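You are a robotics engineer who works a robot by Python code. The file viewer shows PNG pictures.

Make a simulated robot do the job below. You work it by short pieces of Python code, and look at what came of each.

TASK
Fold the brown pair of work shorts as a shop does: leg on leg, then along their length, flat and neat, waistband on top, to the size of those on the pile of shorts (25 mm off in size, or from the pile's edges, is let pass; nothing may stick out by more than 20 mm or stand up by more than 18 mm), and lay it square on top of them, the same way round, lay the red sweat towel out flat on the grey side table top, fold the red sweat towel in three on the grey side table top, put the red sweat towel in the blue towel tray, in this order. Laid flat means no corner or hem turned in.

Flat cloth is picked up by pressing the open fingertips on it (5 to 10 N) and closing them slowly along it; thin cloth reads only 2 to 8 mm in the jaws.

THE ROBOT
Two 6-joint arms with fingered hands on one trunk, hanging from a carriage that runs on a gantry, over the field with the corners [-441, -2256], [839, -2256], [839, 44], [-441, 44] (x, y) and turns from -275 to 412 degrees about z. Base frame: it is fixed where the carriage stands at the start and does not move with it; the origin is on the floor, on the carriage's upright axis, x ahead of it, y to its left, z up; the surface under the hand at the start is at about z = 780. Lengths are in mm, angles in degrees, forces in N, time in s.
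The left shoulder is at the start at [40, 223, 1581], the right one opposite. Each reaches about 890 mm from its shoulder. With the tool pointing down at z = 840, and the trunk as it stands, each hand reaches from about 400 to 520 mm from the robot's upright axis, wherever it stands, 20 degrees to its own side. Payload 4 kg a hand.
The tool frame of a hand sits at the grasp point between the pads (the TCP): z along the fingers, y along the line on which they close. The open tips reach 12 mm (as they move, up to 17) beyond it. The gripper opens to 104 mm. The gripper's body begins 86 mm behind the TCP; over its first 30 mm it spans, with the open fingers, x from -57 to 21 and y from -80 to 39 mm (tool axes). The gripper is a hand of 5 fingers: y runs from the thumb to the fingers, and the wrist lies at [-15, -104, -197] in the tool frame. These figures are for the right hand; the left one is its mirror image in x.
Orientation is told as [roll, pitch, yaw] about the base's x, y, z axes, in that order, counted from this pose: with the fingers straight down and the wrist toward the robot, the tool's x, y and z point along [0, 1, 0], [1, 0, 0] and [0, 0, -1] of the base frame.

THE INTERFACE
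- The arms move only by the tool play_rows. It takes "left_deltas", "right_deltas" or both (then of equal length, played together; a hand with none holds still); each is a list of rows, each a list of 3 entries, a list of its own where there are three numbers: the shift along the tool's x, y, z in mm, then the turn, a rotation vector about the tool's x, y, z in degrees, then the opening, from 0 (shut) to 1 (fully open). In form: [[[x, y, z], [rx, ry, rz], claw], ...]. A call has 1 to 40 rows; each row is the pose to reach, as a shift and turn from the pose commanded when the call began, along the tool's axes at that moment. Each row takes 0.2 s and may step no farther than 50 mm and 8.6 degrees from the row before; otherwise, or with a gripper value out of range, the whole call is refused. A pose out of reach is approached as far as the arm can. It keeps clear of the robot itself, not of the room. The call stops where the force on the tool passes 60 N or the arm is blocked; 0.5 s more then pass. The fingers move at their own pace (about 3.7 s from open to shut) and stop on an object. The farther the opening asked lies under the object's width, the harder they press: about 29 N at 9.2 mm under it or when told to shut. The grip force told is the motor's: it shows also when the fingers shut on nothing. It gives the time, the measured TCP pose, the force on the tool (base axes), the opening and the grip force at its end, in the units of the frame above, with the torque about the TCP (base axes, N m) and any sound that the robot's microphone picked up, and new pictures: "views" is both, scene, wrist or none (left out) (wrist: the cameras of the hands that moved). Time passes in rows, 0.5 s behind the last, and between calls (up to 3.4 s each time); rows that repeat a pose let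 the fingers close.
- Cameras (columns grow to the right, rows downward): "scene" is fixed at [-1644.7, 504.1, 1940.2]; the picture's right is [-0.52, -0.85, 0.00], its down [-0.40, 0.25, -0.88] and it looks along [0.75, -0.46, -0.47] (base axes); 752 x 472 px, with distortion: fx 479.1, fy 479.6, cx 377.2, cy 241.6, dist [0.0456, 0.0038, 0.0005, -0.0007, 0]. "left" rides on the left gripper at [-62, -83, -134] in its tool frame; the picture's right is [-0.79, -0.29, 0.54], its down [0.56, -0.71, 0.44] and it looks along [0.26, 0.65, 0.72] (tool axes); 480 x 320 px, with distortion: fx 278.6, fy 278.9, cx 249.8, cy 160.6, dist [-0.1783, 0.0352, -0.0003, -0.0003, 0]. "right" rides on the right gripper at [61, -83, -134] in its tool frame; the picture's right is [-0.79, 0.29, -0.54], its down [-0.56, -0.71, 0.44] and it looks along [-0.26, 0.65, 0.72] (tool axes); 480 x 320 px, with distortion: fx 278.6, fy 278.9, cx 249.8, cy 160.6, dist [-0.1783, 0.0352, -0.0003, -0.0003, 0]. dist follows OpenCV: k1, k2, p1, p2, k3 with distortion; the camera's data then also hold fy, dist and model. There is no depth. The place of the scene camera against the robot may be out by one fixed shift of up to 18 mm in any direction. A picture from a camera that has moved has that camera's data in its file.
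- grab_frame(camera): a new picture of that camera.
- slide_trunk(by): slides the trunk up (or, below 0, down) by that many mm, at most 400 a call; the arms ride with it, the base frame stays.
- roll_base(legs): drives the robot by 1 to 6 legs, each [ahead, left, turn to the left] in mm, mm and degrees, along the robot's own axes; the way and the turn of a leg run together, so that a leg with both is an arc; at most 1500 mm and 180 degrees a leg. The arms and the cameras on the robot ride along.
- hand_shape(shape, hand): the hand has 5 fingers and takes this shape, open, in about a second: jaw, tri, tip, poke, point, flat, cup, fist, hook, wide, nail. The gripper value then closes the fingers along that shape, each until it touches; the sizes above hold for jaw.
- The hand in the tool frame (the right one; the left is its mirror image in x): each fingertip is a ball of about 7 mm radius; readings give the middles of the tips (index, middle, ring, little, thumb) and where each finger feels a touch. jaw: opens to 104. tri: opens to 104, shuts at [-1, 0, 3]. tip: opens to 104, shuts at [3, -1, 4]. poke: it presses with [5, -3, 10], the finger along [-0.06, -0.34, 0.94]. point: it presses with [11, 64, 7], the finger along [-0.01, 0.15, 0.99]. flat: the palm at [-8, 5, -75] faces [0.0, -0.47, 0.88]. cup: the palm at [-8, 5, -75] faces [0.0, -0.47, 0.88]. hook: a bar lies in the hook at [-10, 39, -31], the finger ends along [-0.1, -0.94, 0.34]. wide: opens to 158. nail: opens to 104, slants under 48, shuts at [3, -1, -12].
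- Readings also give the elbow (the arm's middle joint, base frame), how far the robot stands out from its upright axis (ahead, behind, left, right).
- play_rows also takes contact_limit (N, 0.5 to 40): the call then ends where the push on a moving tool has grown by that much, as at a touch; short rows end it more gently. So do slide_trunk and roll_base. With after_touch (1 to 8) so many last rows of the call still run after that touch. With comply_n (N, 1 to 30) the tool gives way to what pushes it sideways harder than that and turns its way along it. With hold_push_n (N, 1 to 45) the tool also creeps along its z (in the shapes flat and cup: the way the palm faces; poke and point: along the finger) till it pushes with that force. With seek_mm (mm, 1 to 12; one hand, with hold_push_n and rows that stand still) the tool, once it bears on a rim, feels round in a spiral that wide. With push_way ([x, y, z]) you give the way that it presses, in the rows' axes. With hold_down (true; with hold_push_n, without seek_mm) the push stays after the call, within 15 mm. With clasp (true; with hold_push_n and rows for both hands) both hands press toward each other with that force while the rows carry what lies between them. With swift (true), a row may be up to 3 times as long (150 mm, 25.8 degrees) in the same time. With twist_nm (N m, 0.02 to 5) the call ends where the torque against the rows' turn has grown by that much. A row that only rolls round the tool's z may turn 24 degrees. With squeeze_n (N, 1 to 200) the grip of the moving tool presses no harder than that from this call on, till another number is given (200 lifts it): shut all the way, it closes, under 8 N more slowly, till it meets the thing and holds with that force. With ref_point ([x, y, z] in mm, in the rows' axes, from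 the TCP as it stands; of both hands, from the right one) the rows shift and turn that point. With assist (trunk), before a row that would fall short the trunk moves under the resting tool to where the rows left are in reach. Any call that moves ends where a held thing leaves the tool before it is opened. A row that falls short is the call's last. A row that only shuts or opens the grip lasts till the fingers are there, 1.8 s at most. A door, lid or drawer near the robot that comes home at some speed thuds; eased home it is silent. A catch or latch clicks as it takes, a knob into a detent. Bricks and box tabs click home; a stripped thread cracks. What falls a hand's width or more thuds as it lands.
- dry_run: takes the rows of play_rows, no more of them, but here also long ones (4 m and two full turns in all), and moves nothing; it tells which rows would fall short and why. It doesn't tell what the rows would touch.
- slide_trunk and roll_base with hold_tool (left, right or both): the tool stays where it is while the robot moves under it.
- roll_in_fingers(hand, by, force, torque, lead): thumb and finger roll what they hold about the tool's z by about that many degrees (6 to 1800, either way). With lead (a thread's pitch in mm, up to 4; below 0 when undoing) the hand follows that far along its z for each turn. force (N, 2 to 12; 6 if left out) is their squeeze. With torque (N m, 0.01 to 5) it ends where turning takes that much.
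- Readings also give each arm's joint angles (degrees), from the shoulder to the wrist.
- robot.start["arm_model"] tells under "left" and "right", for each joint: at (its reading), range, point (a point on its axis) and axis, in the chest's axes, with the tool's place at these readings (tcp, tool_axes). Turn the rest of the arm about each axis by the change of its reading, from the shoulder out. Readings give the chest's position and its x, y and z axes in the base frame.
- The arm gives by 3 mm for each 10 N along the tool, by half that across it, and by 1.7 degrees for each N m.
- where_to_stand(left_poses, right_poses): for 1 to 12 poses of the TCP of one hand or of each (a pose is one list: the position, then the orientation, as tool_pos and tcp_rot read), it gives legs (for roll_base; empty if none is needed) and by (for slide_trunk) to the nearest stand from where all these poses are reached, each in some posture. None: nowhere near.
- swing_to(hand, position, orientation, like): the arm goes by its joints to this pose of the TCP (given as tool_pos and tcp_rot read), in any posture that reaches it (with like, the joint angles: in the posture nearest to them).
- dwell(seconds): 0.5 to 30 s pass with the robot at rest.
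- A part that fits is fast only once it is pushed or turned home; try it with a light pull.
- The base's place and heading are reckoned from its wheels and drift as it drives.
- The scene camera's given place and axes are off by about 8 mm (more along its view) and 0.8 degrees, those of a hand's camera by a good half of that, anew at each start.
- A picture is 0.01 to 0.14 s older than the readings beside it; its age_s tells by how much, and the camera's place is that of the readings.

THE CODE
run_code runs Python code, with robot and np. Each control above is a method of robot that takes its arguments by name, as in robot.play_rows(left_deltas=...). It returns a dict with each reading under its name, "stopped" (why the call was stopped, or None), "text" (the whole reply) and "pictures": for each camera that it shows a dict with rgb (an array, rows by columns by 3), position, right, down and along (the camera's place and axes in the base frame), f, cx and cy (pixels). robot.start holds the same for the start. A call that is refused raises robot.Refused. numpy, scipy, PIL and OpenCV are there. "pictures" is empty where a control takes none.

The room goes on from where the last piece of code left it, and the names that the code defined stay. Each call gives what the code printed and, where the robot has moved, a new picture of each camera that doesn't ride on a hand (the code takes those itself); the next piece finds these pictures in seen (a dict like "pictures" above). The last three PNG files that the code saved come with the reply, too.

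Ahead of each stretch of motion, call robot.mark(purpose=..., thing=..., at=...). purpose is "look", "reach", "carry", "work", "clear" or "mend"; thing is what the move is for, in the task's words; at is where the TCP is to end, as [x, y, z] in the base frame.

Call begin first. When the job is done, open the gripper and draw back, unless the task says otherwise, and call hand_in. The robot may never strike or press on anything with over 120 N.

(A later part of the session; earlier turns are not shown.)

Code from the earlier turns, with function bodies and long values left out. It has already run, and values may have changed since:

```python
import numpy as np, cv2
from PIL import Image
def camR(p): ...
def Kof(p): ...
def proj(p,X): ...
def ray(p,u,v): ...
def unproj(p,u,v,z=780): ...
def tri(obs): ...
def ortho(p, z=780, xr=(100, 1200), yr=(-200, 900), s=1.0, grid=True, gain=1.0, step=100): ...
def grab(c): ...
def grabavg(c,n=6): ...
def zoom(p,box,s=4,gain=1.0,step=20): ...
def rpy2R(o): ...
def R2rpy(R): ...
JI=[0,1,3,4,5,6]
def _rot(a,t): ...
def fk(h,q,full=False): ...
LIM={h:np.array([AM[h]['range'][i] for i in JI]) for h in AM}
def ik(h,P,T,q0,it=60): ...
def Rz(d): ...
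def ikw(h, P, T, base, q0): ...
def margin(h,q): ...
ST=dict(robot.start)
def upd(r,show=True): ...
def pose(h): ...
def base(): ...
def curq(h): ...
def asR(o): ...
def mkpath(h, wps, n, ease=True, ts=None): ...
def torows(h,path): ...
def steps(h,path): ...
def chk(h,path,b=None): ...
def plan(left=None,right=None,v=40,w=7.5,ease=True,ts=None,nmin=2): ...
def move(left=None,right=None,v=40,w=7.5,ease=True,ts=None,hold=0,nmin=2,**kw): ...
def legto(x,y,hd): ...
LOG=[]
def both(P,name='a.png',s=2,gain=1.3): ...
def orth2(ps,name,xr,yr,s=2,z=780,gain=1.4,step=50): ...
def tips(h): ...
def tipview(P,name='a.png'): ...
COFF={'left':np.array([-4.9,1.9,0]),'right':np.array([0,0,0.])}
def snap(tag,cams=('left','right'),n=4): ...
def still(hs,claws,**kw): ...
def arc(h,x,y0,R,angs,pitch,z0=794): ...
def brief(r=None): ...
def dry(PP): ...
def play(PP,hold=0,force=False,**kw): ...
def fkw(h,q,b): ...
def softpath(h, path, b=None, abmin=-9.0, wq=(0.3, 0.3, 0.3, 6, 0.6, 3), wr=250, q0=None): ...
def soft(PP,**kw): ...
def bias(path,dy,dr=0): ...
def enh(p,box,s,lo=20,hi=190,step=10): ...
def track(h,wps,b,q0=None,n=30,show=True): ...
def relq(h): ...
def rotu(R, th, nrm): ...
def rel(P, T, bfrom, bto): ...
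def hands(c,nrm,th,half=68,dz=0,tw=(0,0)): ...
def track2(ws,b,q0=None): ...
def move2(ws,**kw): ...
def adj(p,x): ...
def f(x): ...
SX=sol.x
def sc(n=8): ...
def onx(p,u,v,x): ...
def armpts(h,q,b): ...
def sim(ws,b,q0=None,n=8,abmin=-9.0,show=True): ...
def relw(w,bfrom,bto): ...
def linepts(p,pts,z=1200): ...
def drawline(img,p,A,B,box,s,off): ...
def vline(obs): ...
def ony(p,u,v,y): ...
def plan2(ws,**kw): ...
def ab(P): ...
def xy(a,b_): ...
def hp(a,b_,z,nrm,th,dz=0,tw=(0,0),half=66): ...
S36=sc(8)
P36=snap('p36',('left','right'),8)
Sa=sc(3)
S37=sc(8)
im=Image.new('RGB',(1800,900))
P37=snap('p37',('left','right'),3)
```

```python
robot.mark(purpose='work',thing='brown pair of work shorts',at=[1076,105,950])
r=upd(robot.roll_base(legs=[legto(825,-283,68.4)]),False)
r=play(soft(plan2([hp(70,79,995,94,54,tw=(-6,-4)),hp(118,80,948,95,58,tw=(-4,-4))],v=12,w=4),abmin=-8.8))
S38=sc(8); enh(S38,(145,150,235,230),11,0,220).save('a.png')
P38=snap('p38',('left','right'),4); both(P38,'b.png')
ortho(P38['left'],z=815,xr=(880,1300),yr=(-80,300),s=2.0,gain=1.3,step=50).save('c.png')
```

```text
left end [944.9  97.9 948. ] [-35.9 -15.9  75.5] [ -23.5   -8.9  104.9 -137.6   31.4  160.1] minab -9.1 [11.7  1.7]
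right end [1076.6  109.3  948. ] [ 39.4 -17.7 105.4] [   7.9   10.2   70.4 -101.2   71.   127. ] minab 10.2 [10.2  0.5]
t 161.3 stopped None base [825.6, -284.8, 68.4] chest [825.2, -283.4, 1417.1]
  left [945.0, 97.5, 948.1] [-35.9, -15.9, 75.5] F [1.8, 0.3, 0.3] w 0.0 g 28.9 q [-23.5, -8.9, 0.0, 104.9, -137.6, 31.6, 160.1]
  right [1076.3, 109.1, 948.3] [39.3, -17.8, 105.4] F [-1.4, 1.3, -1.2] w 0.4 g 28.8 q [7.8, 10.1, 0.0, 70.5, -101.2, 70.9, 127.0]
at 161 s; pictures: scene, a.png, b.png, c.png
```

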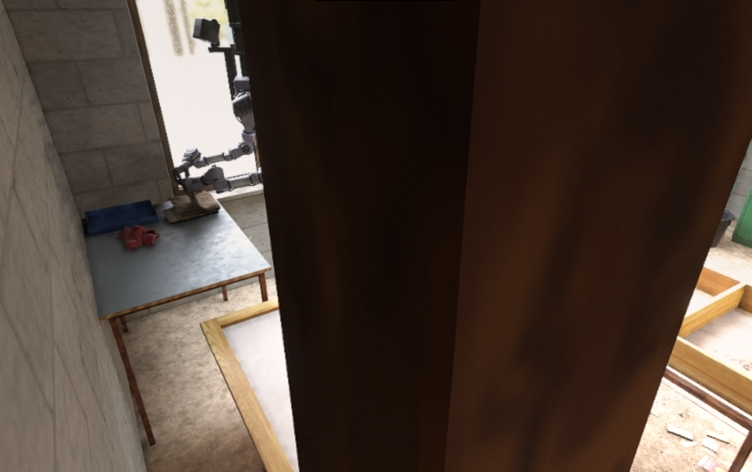

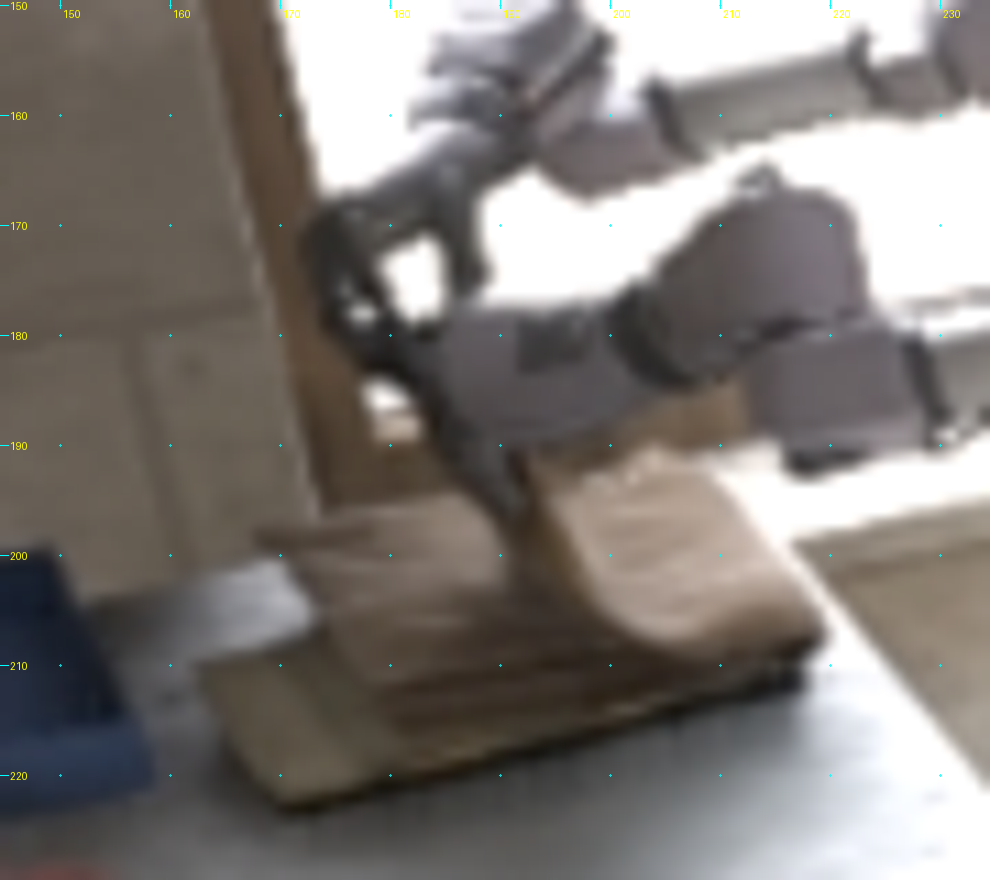

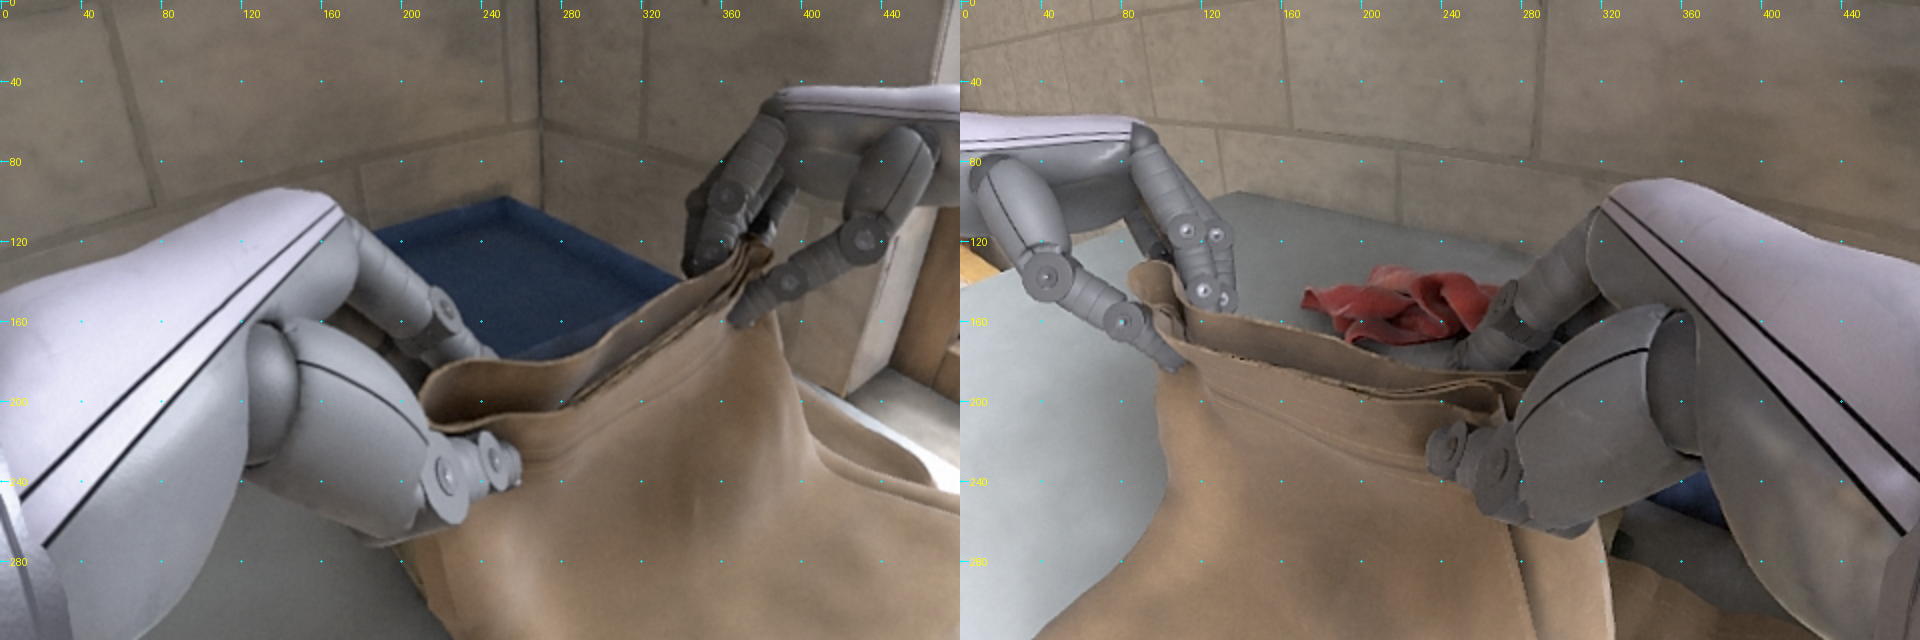

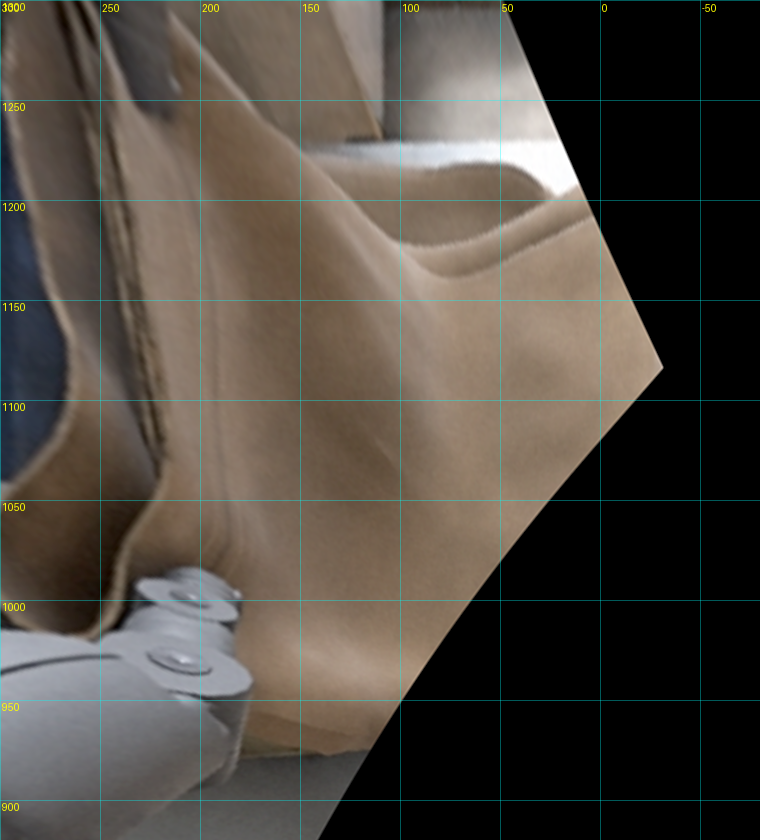

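```python
robot.mark(purpose='work',thing='brown pair of work shorts',at=[1070,222,840])
SP=soft(plan2([hp(180,80,895,96,64,tw=(-3,-6)),hp(228,80,840,97,74,tw=(0,-8))],v=10,w=4),abmin=-8.8)
for h in SP: print(h,(np.array(ST[h+'_fingertips'])@SP[h][-1][1].T+SP[h][-1][0]).round().tolist())
r=play(SP)
S39=sc(8); enh(S39,(145,165,235,235),12,0,220).save('a.png')
P39=snap('p39',('left','right'),4); both(P39,'b.png')
```

```text
left end [938.8 205.3 839.9] [-38.3  -3.3  82.5] [  -1.8   -0.5   71.3 -132.9   25.8  171. ] minab -8.7 [9.5 1.3]
right end [1069.7  221.1  840.3] [37.6 -1.3 98.9] [  42.2    0.6    3.  -107.9   50.9  109.9] minab 0.6 [9.7 1.5]
left [[948.0, 214.0, 840.0], [935.0, 216.0, 830.0], [920.0, 210.0, 823.0], [899.0, 214.0, 823.0], [938.0, 198.0, 837.0]]
right [[1060.0, 230.0, 840.0], [1074.0, 232.0, 831.0], [1090.0, 226.0, 824.0], [1111.0, 231.0, 823.0], [1070.0, 216.0, 840.0]]
t 166.2 stopped None base [825.6, -284.8, 68.4] chest [825.1, -283.5, 1417.1]
  left [939.2, 204.9, 839.6] [-38.6, -3.4, 82.4] F [1.9, 0.4, 0.2] w 0.0 g 29.2 q [-1.8, -0.6, 0.0, 70.9, -131.8, 25.7, 170.0]
  right [1069.2, 220.1, 840.0] [37.7, -1.3, 98.9] F [-1.7, 0.8, -0.1] w 0.0 g 28.9 q [41.8, 0.6, 0.0, 3.6, -108.0, 51.1, 110.2]
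at 166 s; pictures: scene, a.png, b.png
```

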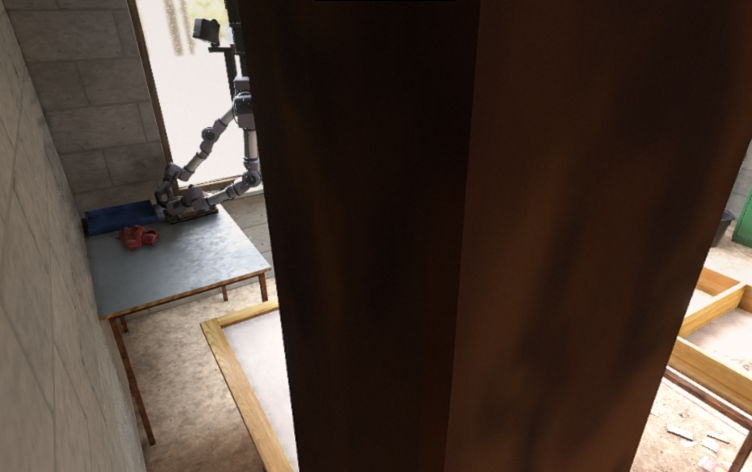

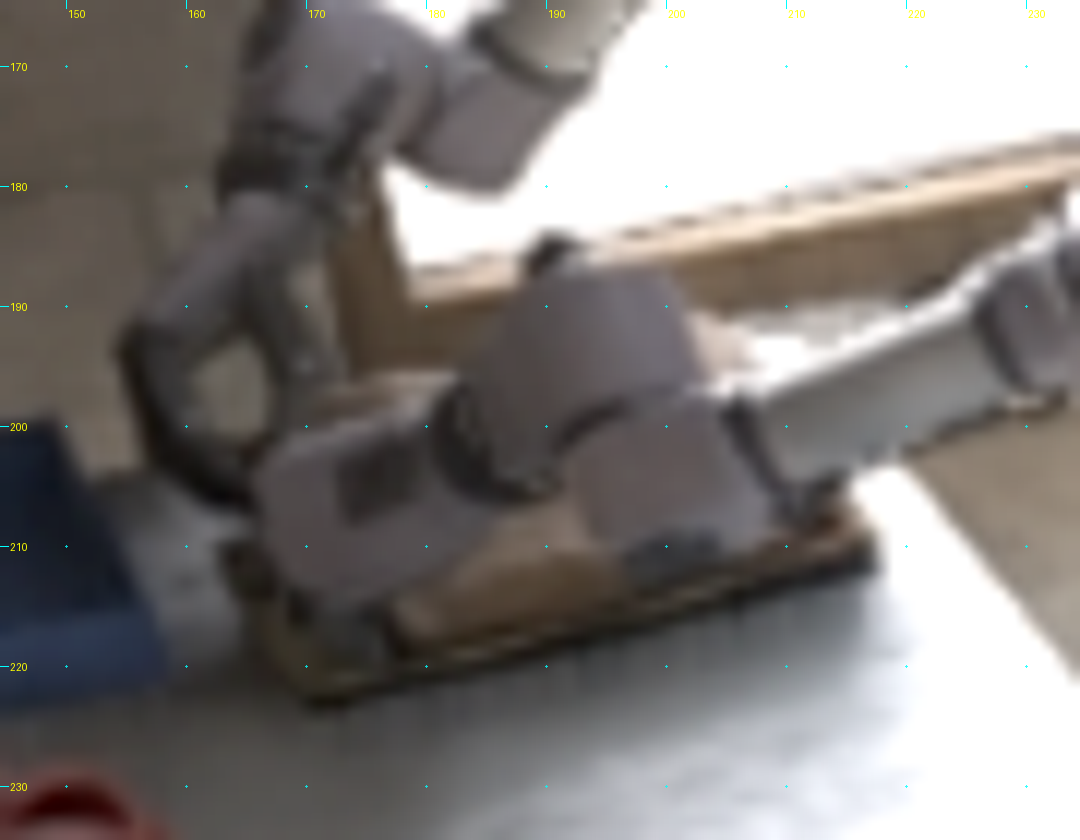

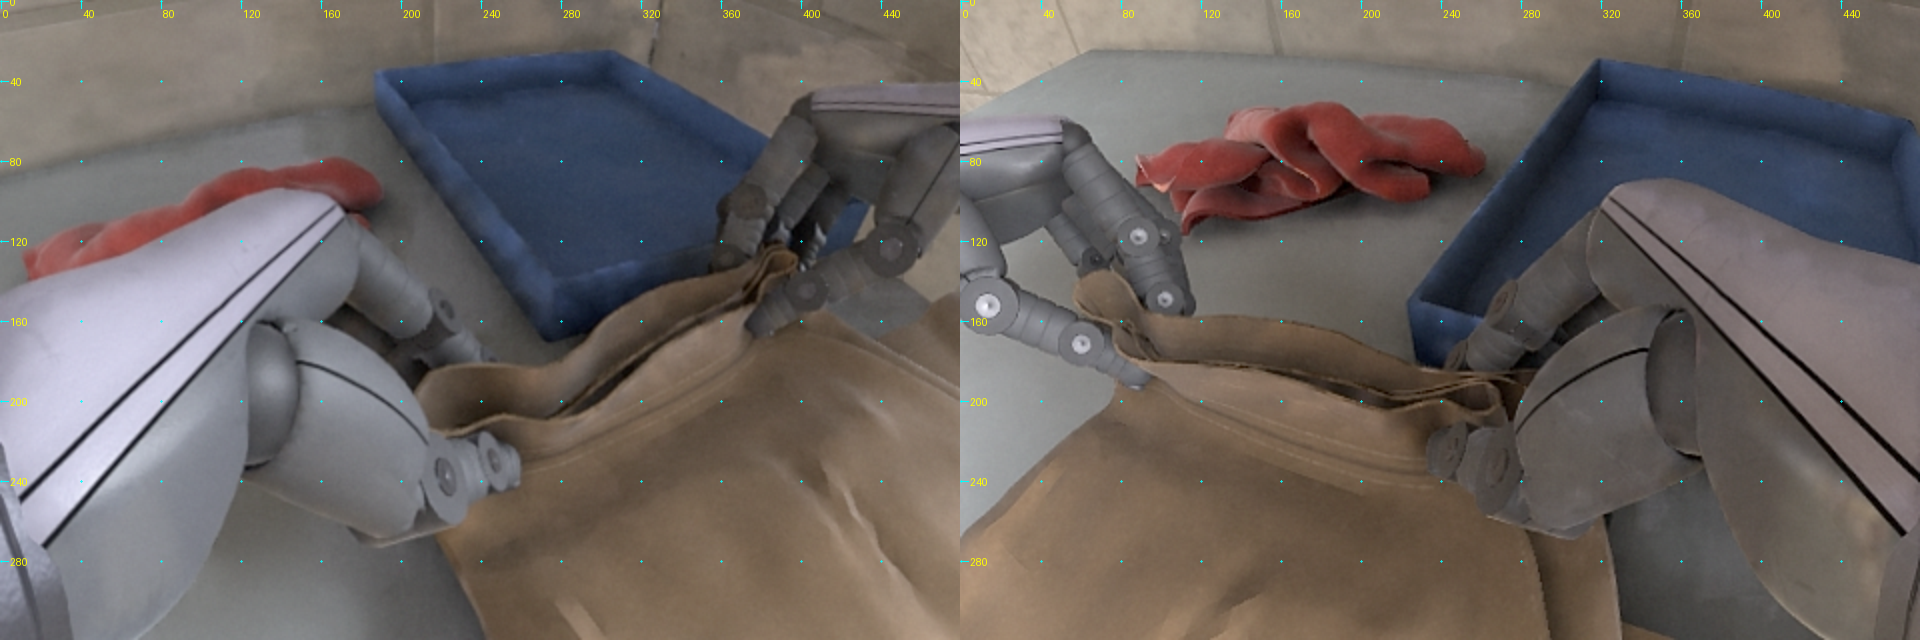

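```python
robot.mark(purpose='clear',thing='brown pair of work shorts',at=[1069,220,960])
r=still(('left','right'),[0.2,0.4,0.58])
P40=snap('p40',('left','right'),3); both(P40,'a.png')
r=upd(robot.slide_trunk(by=130))
P41=snap('p41',('left','right'),6); both(P41,'b.png')
S41=sc(8); enh(S41,(145,165,235,235),12,0,220).save('c.png')
```

```text
t 168.7 stopped None base [825.6, -284.8, 68.4] chest [825.2, -283.3, 1417.1]
  left [939.1, 205.0, 839.8] [-38.5, -3.4, 82.4] F [0.0, 0.4, -0.1] w 58.4 g 0.1 q [-1.8, -0.6, 0.0, 71.1, -132.0, 25.8, 170.2]
  right [1069.8, 220.5, 840.2] [37.6, -1.3, 98.9] F [-0.1, 1.5, -0.1] w 59.2 g 0.1 q [41.8, 0.7, 0.0, 3.6, -108.1, 51.1, 110.2]
t 170.8 stopped None base [825.6, -284.9, 68.4] chest [825.2, -283.5, 1547.4]
  left [939.0, 204.9, 969.0] [-38.6, -3.4, 82.4] F [0.0, 0.4, 0.2] w 58.8 g 0.2 q [-1.7, -0.6, 0.0, 70.7, -131.6, 25.6, 169.7]
  right [1068.9, 219.2, 969.1] [37.7, -1.2, 99.0] F [-0.1, 1.6, -0.1] w 59.2 g 0.1 q [42.4, 0.6, 0.0, 2.1, -107.4, 50.8, 109.1]
at 171 s; pictures: scene, a.png, b.png, c.png
```

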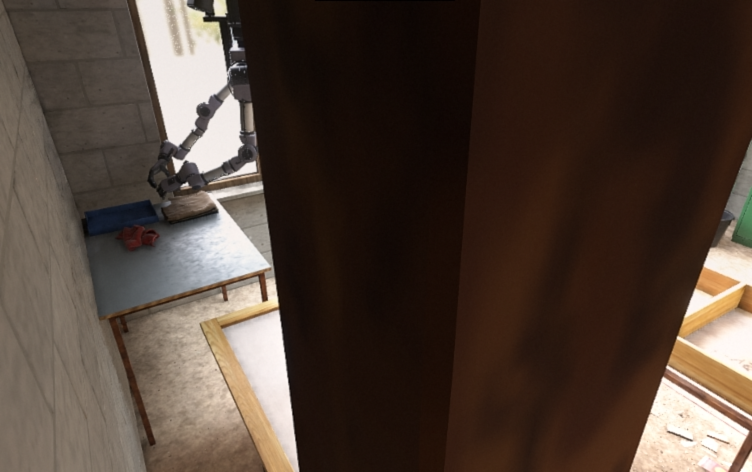

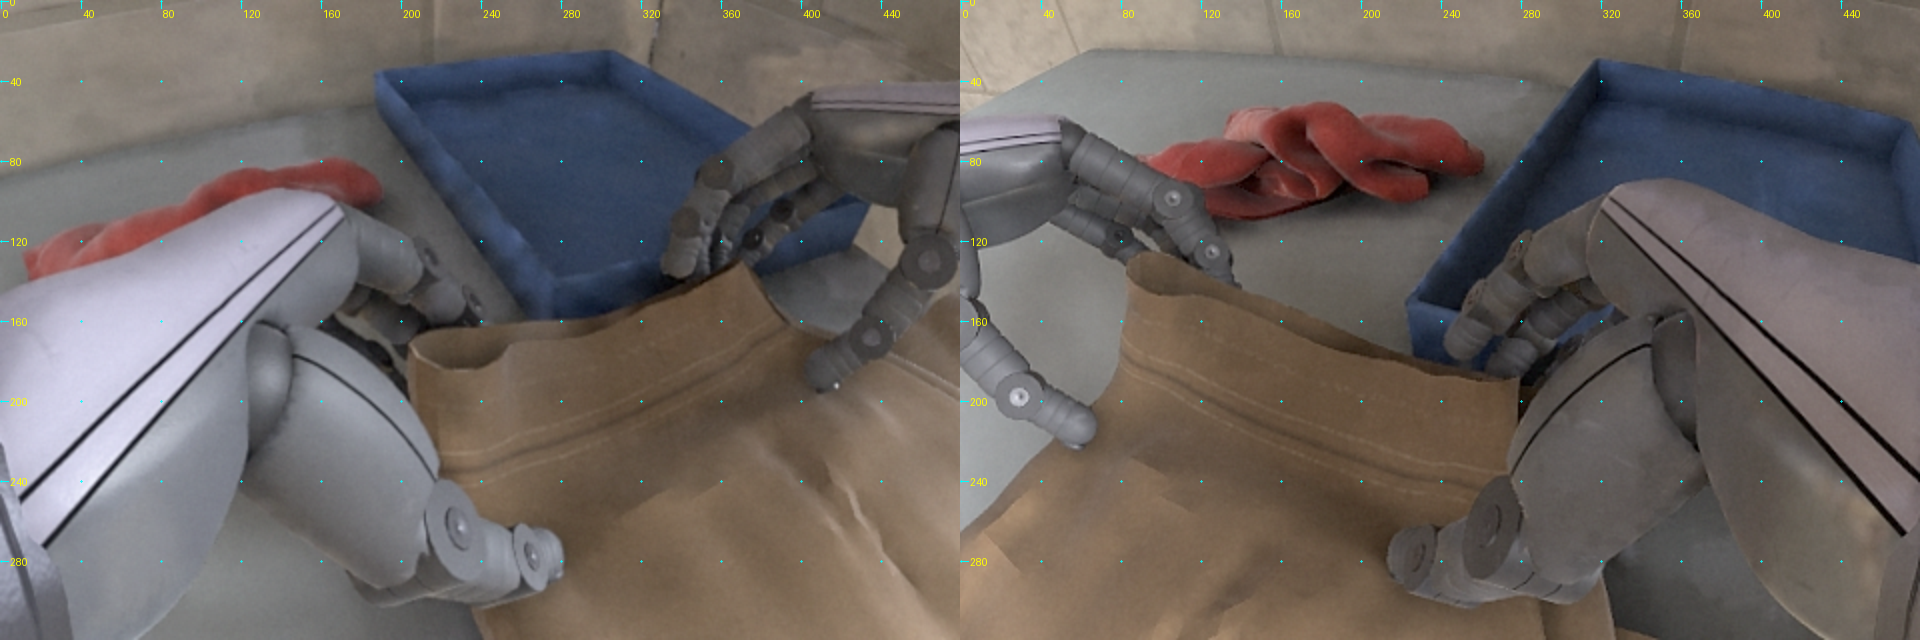

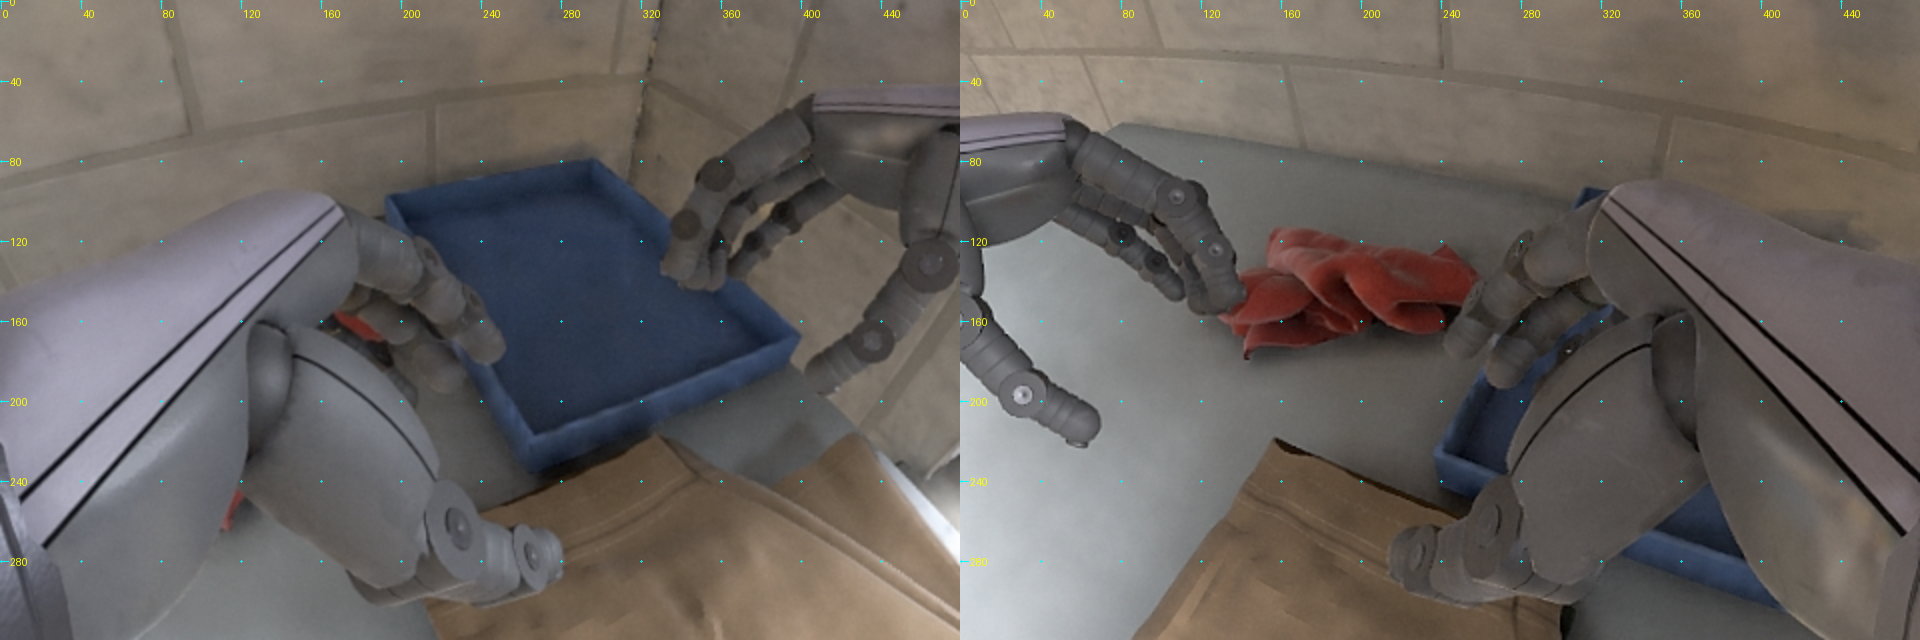

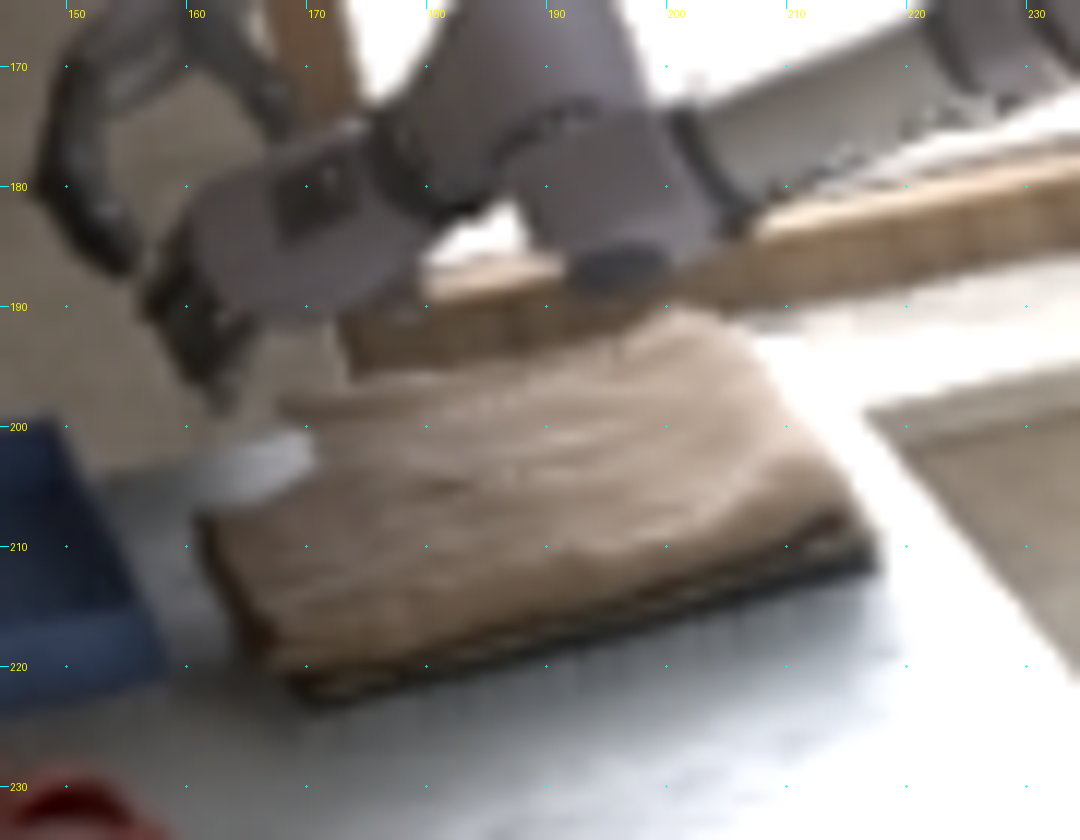

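```python
P50=snap('p50'); both(P50,'b.png')
S=sc(); zoom(S,(60,170,300,340),5,1.3,20).save('s.png')
print([k for k in ST])
```

```text
['stopped', 'text', 't', 'left_tool_pos', 'left_tcp_rot', 'left_contact_force', 'left_wrist_torque', 'left_grip_width', 'left_grasp_force', 'left_shape', 'left_fingertips', 'left_joint angles', 'left_elbow', 'right_tool_pos', 'right_tcp_rot', 'right_contact_force', 'right_wrist_torque', 'right_grip_width', 'right_grasp_force', 'right_shape', 'right_fingertips', 'right_joint angles', 'right_elbow', 'trunk travel left (down, up)', 'robot x, y, heading', 'stands out', 'chest position', 'chest axes', 'pictures', 'arm_model', "left joints allow a turn about the tool's z of", "right joints allow a turn about the tool's z of", 'left_mean force', 'right_mean force']
at 171 s; pictures: b.png, s.png
```

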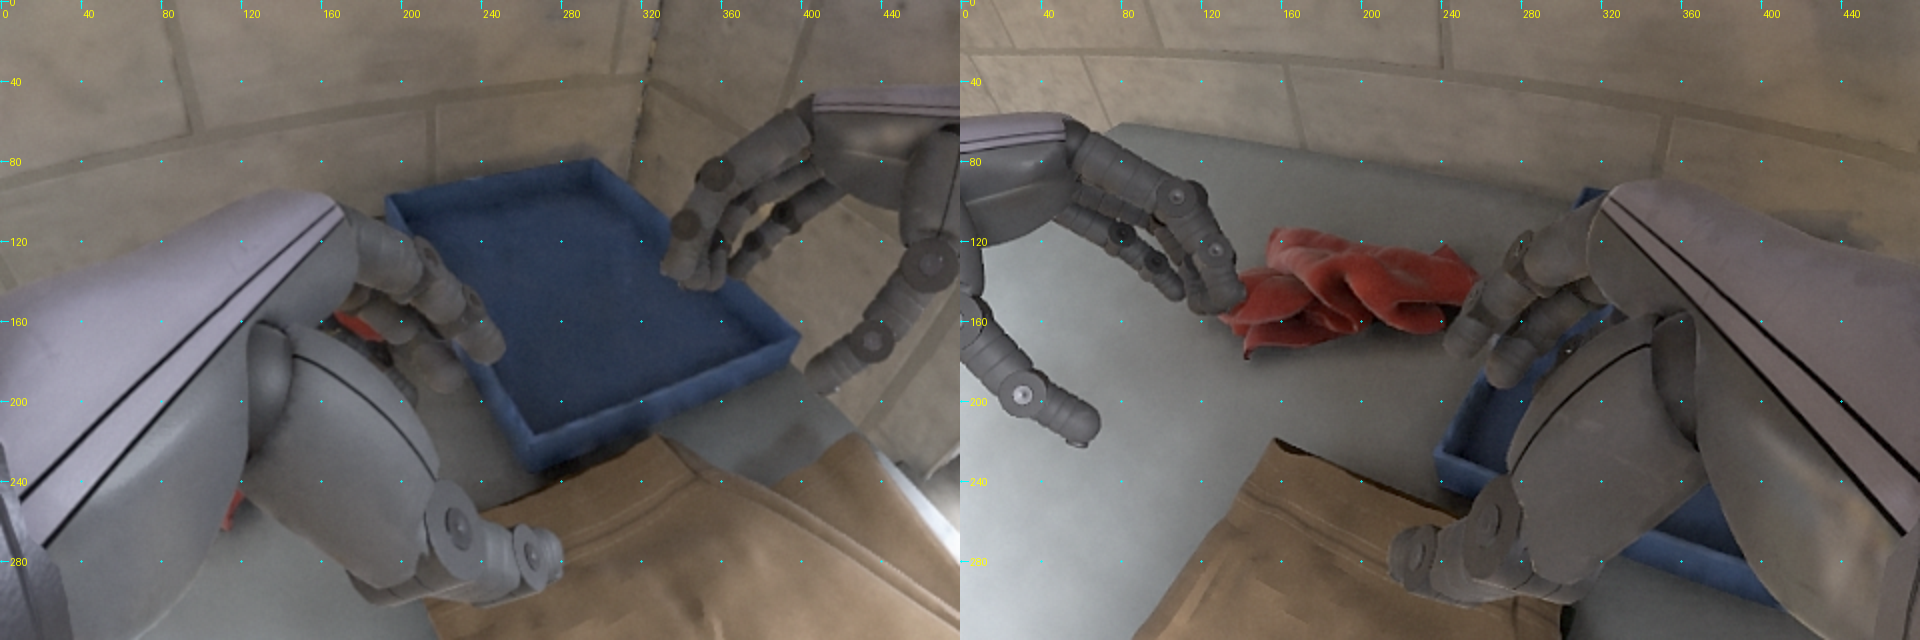

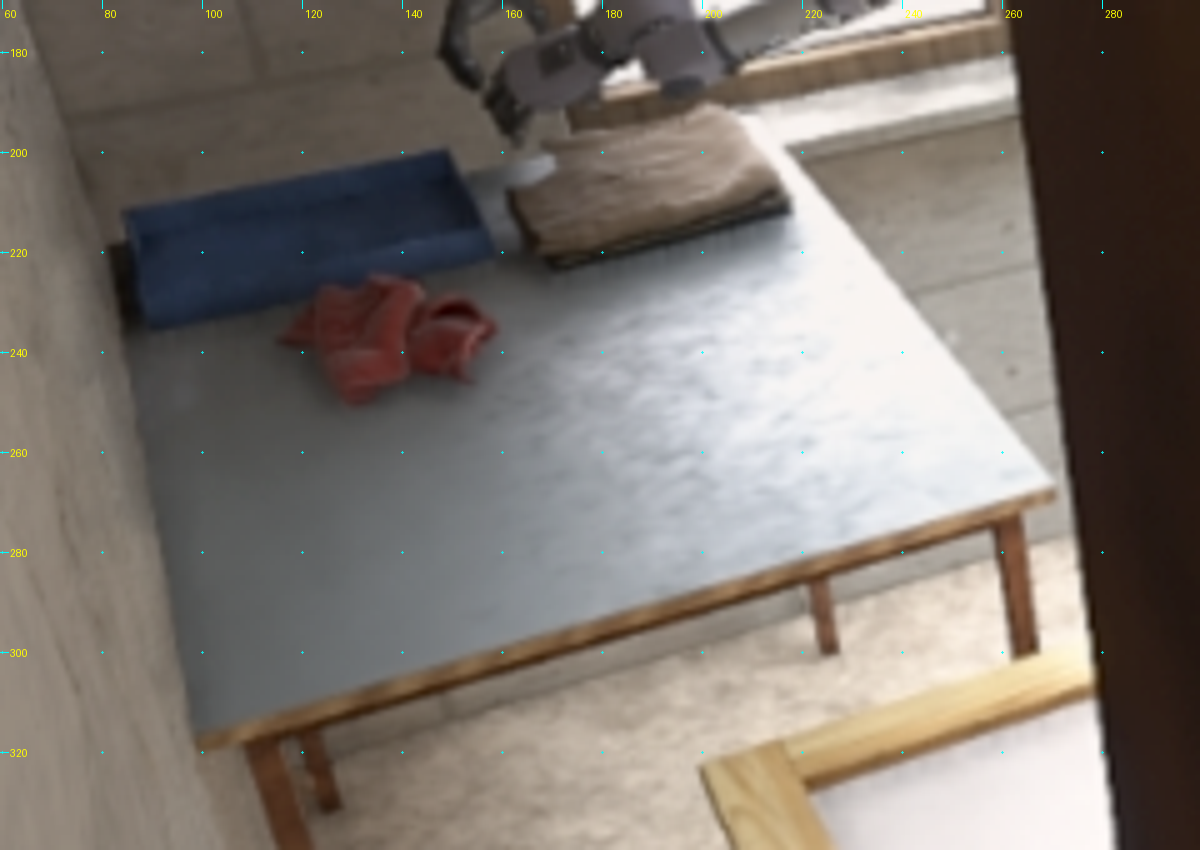

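```python
S=sc(24)
print([ (i,p['tag'],p['cam']) for i,p in enumerate(LOG)])
S0=adj(robot.start['pictures']['scene'],SX)
im=Image.new('RGB',(1280,1280))
im.paste(enh(S,(150,185,230,225),16,10,230),(0,0)); im.paste(enh(S0,(150,185,230,225),16,10,230),(0,640)); im.save('a.png')
print(S['position'])
```

```text
[(0, 'p1', 'right'), (1, 'p2', 'left'), (2, 'p2', 'right'), (3, 'p2', 'scene'), (4, 'p3', 'left'), (5, 'p3', 'right'), (6, 'p4', 'left'), (7, 'p4', 'right'), (8, 'p5', 'left'), (9, 'p5', 'right'), (10, 'p6', 'left'), (11, 'p6', 'right'), (12, 's6', 'scene'), (13, 'p7', 'left'), (14, 'p7', 'right'), (15, 'p7', 'scene'), (16, 'p8', 'left'), (17, 'p8', 'right'), (18, 'p8', 'scene'), (19, 'p9', 'left'), (20, 'p9', 'right'), (21, 'p9', 'scene'), (22, 's9', 'scene'), (23, 'p10', 'left'), (24, 'p10', 'right'), (25, 'p10', 'scene'), (26, 'p11', 'left'), (27, 'p11', 'right'), (28, 'p12', 'left'), (29, 'p12', 'right'), (30, 'p12', 'scene'), (31, 'p13', 'left'), (32, 'p13', 'right'), (33, 'p14', 'left'), (34, 'p14', 'right'), (35, 'p15', 'left'), (36, 'p15', 'right'), (37, 'p15', 'scene'), (38, 'p16', 'left'), (39, 'p16', 'right'), (40, 'p16', 'scene'), (41, 'p17', 'left'), (42, 'p17', 'right'), (43, 'p18', 'left'), (44, 'p18', 'right'), (45, 'p19', 'left'), (46, 'p19', 'right'), (47, 'p19', 'scene'), (48, 'p20', 'left'), (49, 'p20', 'right'), (50, 'p21', 'left'), (51, 'p21', 'right'), (52, 'p21', 'scene'), (53, 'p22', 'left'), (54, 'p22', 'right'), (55, 'p23', 'left'), (56, 'p23', 'right'), (57, 'p24', 'left'), (58, 'p24', 'right'), (59, 'p24', 'scene'), (60, 's24', 'scene'), (61, 'p25', 'left'), (62, 'p25', 'right'), (63, 'p27', 'left'), (64, 'p27', 'right'), (65, 'p27', 'left'), (66, 'p27', 'right'), (67, 'p29', 'left'), (68, 'p29', 'right'), (69, 'p31', 'left'), (70, 'p31',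 'right'), (71, 'p32', 'left'), (72, 'p32', 'right'), (73, 'p34', 'left'), (74, 'p34', 'right'), (75, 'p35', 'left'), (76, 'p35', 'right'), (77, 'p36', 'left'), (78, 'p36', 'right'), (79, 'p36', 'left'), (80, 'p36', 'right'), (81, 'p37', 'left'), (82, 'p37', 'right'), (83, 'p38', 'left'), (84, 'p38', 'right'), (85, 'p39', 'left'), (86, 'p39', 'right'), (87, 'p40', 'left'), (88, 'p40', 'right'), (89, 'p41', 'left'), (90, 'p41', 'right'), (91, 'p50', 'left'), (92, 'p50', 'right')]
[-1658.    500.1  1943.3]
at 171 s; pictures: a.png
```

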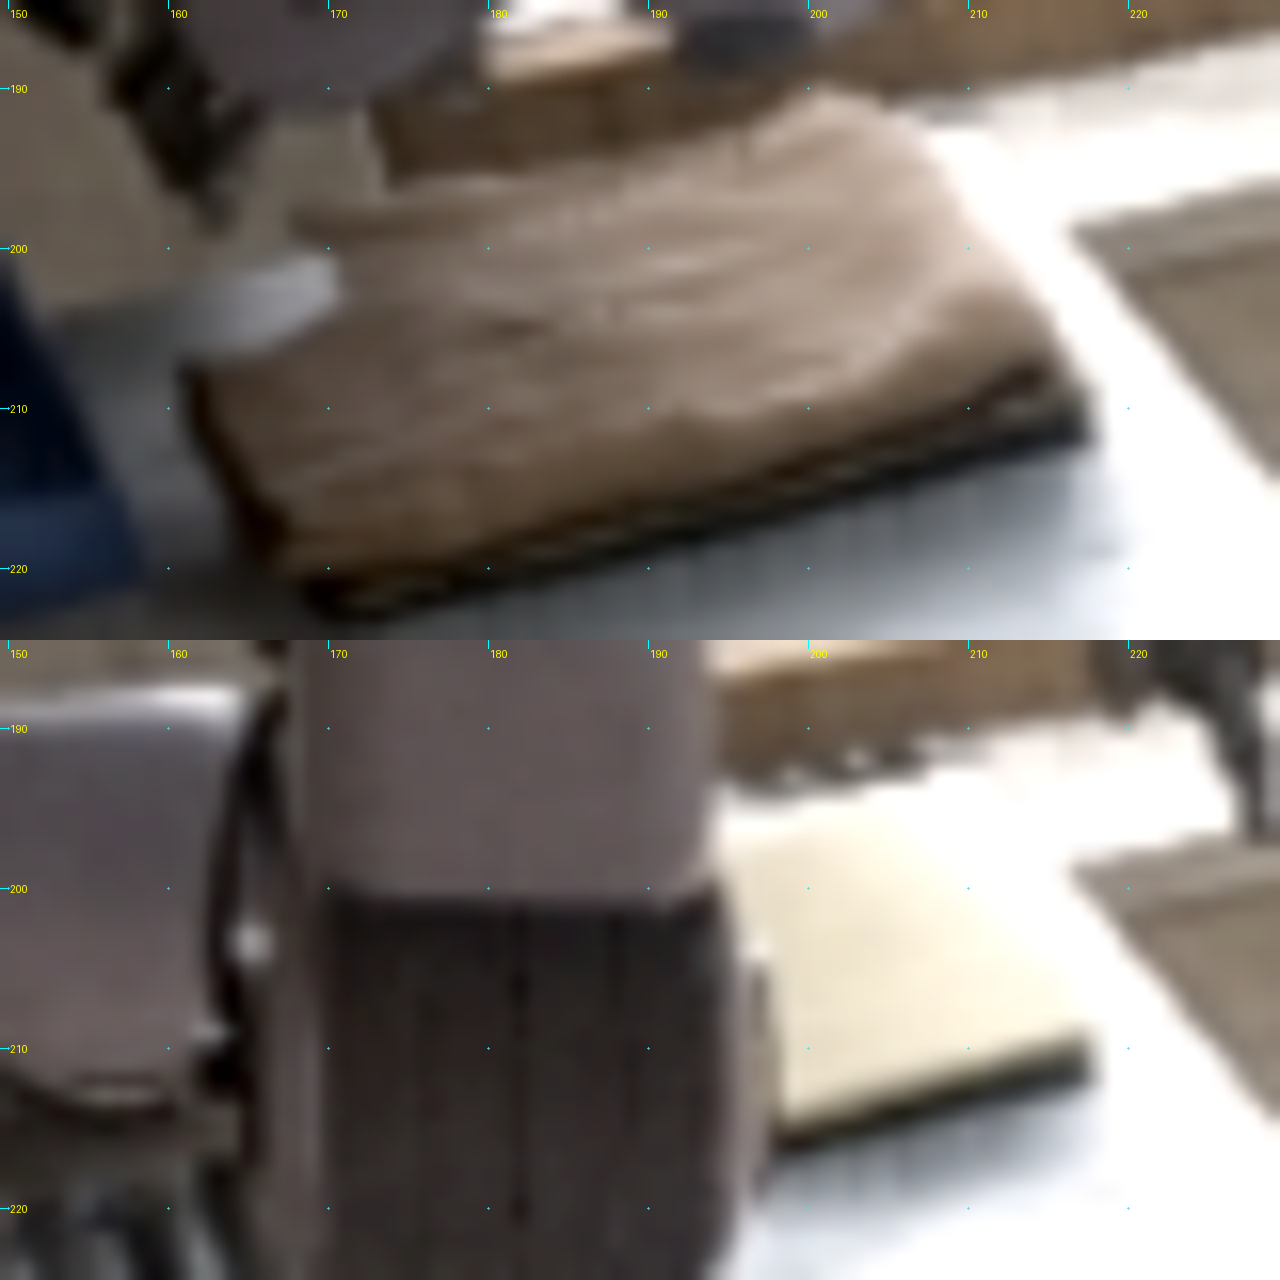

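```python
for P in [(1187,-4,810),(1187,-4,830),(1187,-4,850),(939,-18,805),(939,-18,825),(939,-18,845),(922,242,795),(1107,251,797),(1200,186,800)]:
    print(P,proj(S,P).round(1))
for uv in [(201,190.2),(205,191),(196,193.2),(188,194.8),(178,195.5),(168,197.7)]:
    print(uv,[onx(S,*uv,x).round() for x in (1150,1180,1210)])
for uv in [(212,202.5),(205,206),(214,207),(190,210)]:
    print(uv,[onx(S,*uv,x).round() for x in (935,960)])
im=Image.new('RGB',(1920,1280))
for k,i in enumerate((87,88,89,90)):
    im.paste(zoom(LOG[i],(0,0,480,320),2,1.3,40),((k%2)*960,(k//2)*640))
im.save('a.png')
```

```text
(1187, -4, 810) [[204.1 193.8]]
(1187, -4, 830) [[203.5 190.7]]
(1187, -4, 850) [[202.8 187.6]]
(939, -18, 805) [[218.  208.7]]
(939, -18, 825) [[217.4 205.4]]
(939, -18, 845) [[216.8 202.2]]
(922, 242, 795) [[170.1 222.2]]
(1107, 251, 797) [[161.7 210. ]]
(1200, 186, 800) [[170.5 201.4]]
(201, 190.2) [array([1150.,   15.,  851.]), array([1180.,   10.,  839.]), array([1210.,    5.,  827.])]
(205, 191) [array([1150.,   -6.,  841.]), array([1180.,  -11.,  829.]), array([1210.,  -17.,  817.])]
(196, 193.2) [array([1150.,   46.,  838.]), array([1180.,   41.,  827.]), array([1210.,   36.,  815.])]
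(188, 194.8) [array([1150.,   91.,  838.]), array([1180.,   87.,  827.]), array([1210.,   82.,  815.])]
(178, 195.5) [array([1150.,  145.,  846.]), array([1180.,  141.,  834.]), array([1210.,  137.,  823.])]
(168, 197.7) [array([1150.,  199.,  845.]), array([1180.,  196.,  833.]), array([1210.,  193.,  821.])]
(212, 202.5) [array([935.,   8., 851.]), array([960.,   3., 840.])]
(205, 206) [array([935.,  48., 839.]), array([960.,  44., 828.])]
(214, 207) [array([935.,   2., 822.]), array([960.,  -3., 811.])]
(190, 210) [array([935., 129., 835.]), array([960., 125., 824.])]
at 171 s; pictures: a.png
```

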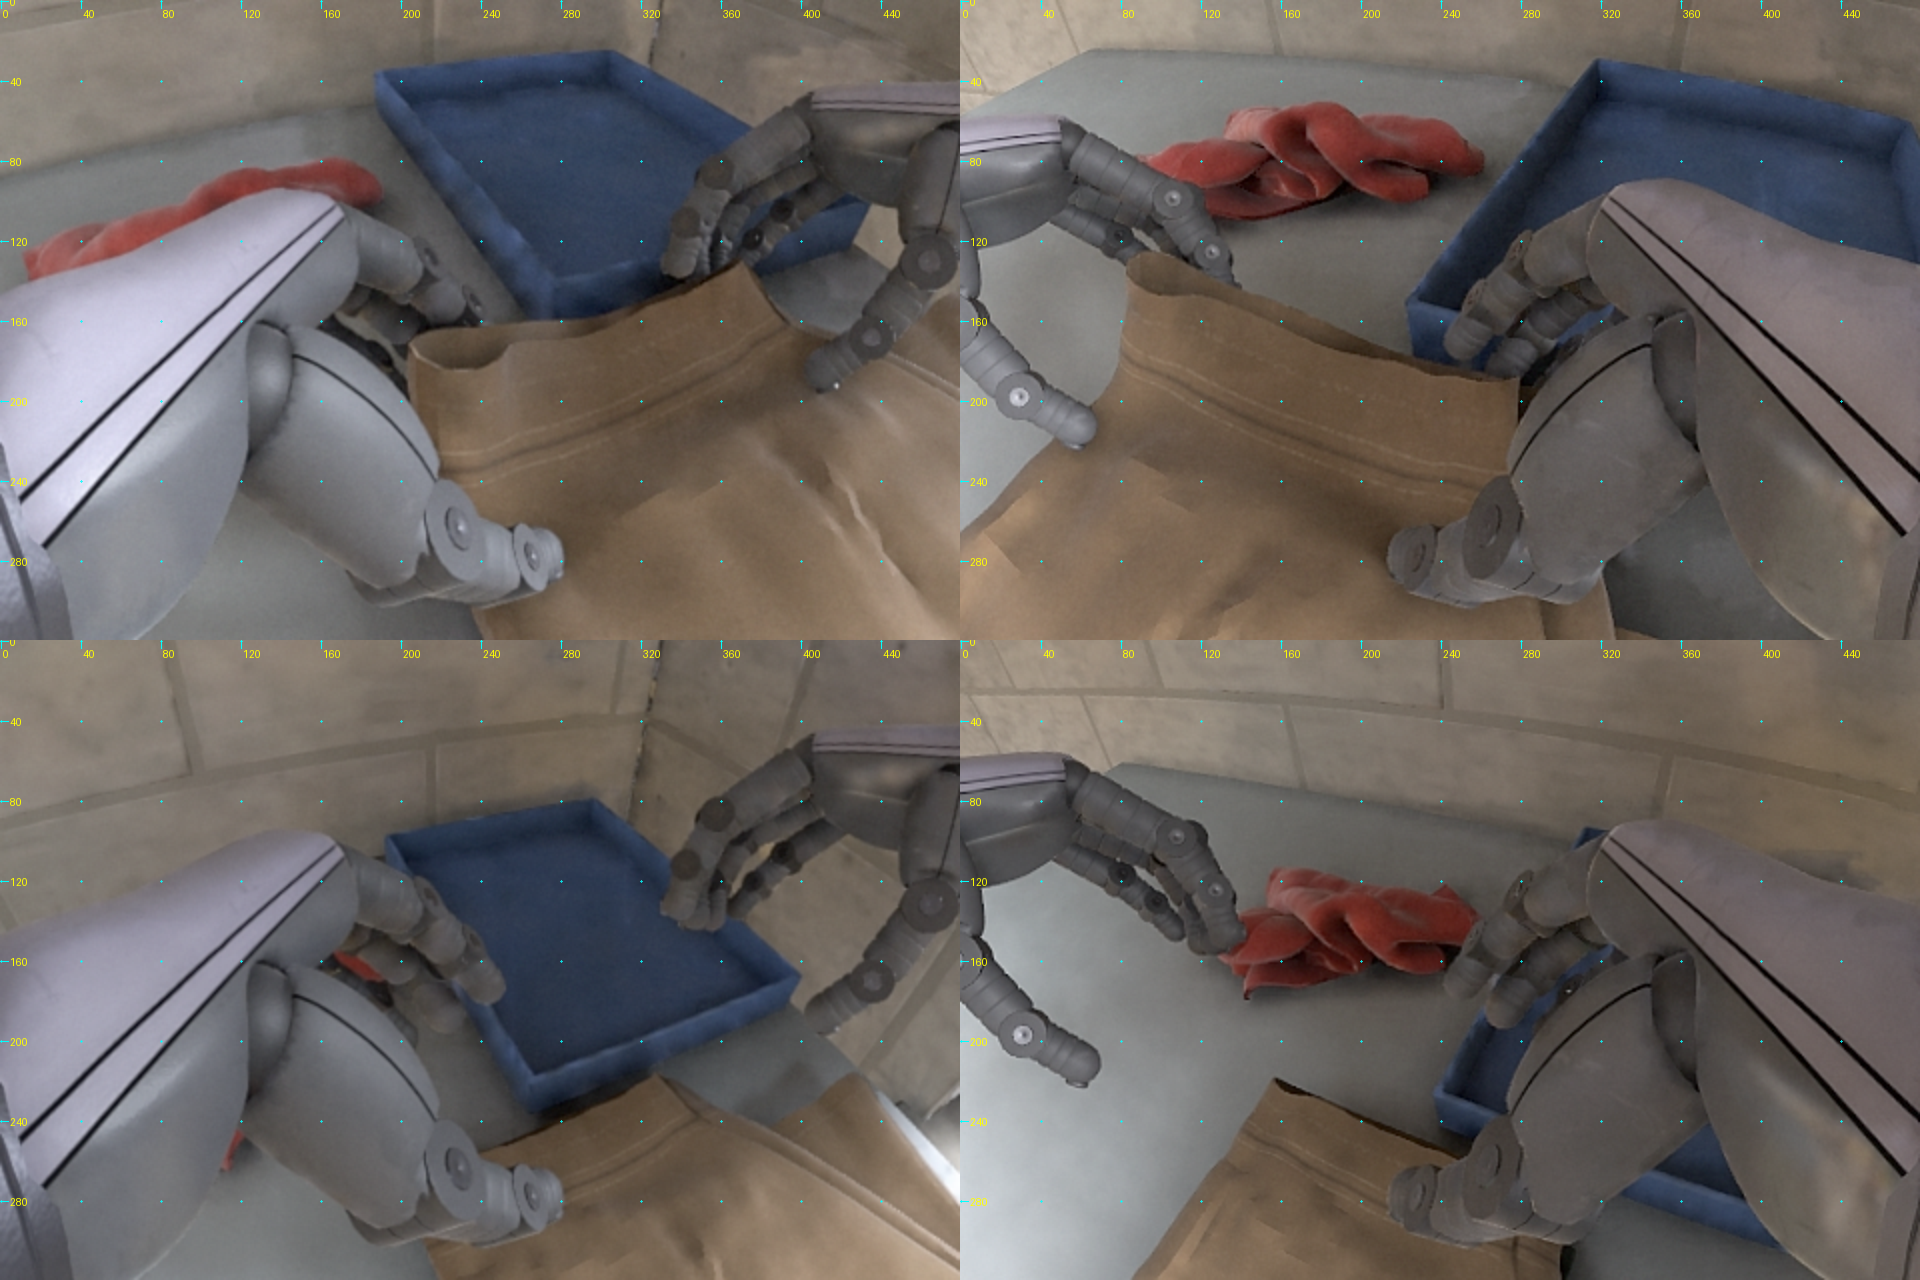

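```python
zoom(S,(60,0,460,400),3,1.4,20).save('a.png')
print(ST['stands out'],ST['trunk travel left (down, up)'],ST['chest position'])
print(LIM,COFF,JI)
zoom(S0,(60,0,460,400),3,1.4,20).save('b.png')
```

```text
[640.0, 90.0, 280.0, 280.0] [-720.0, 80.0] [825.2, -283.5, 1547.4]
{'left': array([[ -66.,  170.],
       [ -23.,  147.],
       [   2.,  144.],
       [-164.,  164.],
       [-115.,  115.],
       [-172.,  172.]]), 'right': array([[ -66.,  170.],
       [ -23.,  147.],
       [   2.,  144.],
       [-164.,  164.],
       [-115.,  115.],
       [-172.,  172.]])} {'left': array([-4.9,  1.9,  0. ]), 'right': array([0., 0., 0.])} [0, 1, 3, 4, 5, 6]
at 171 s; pictures: a.png, b.png
```

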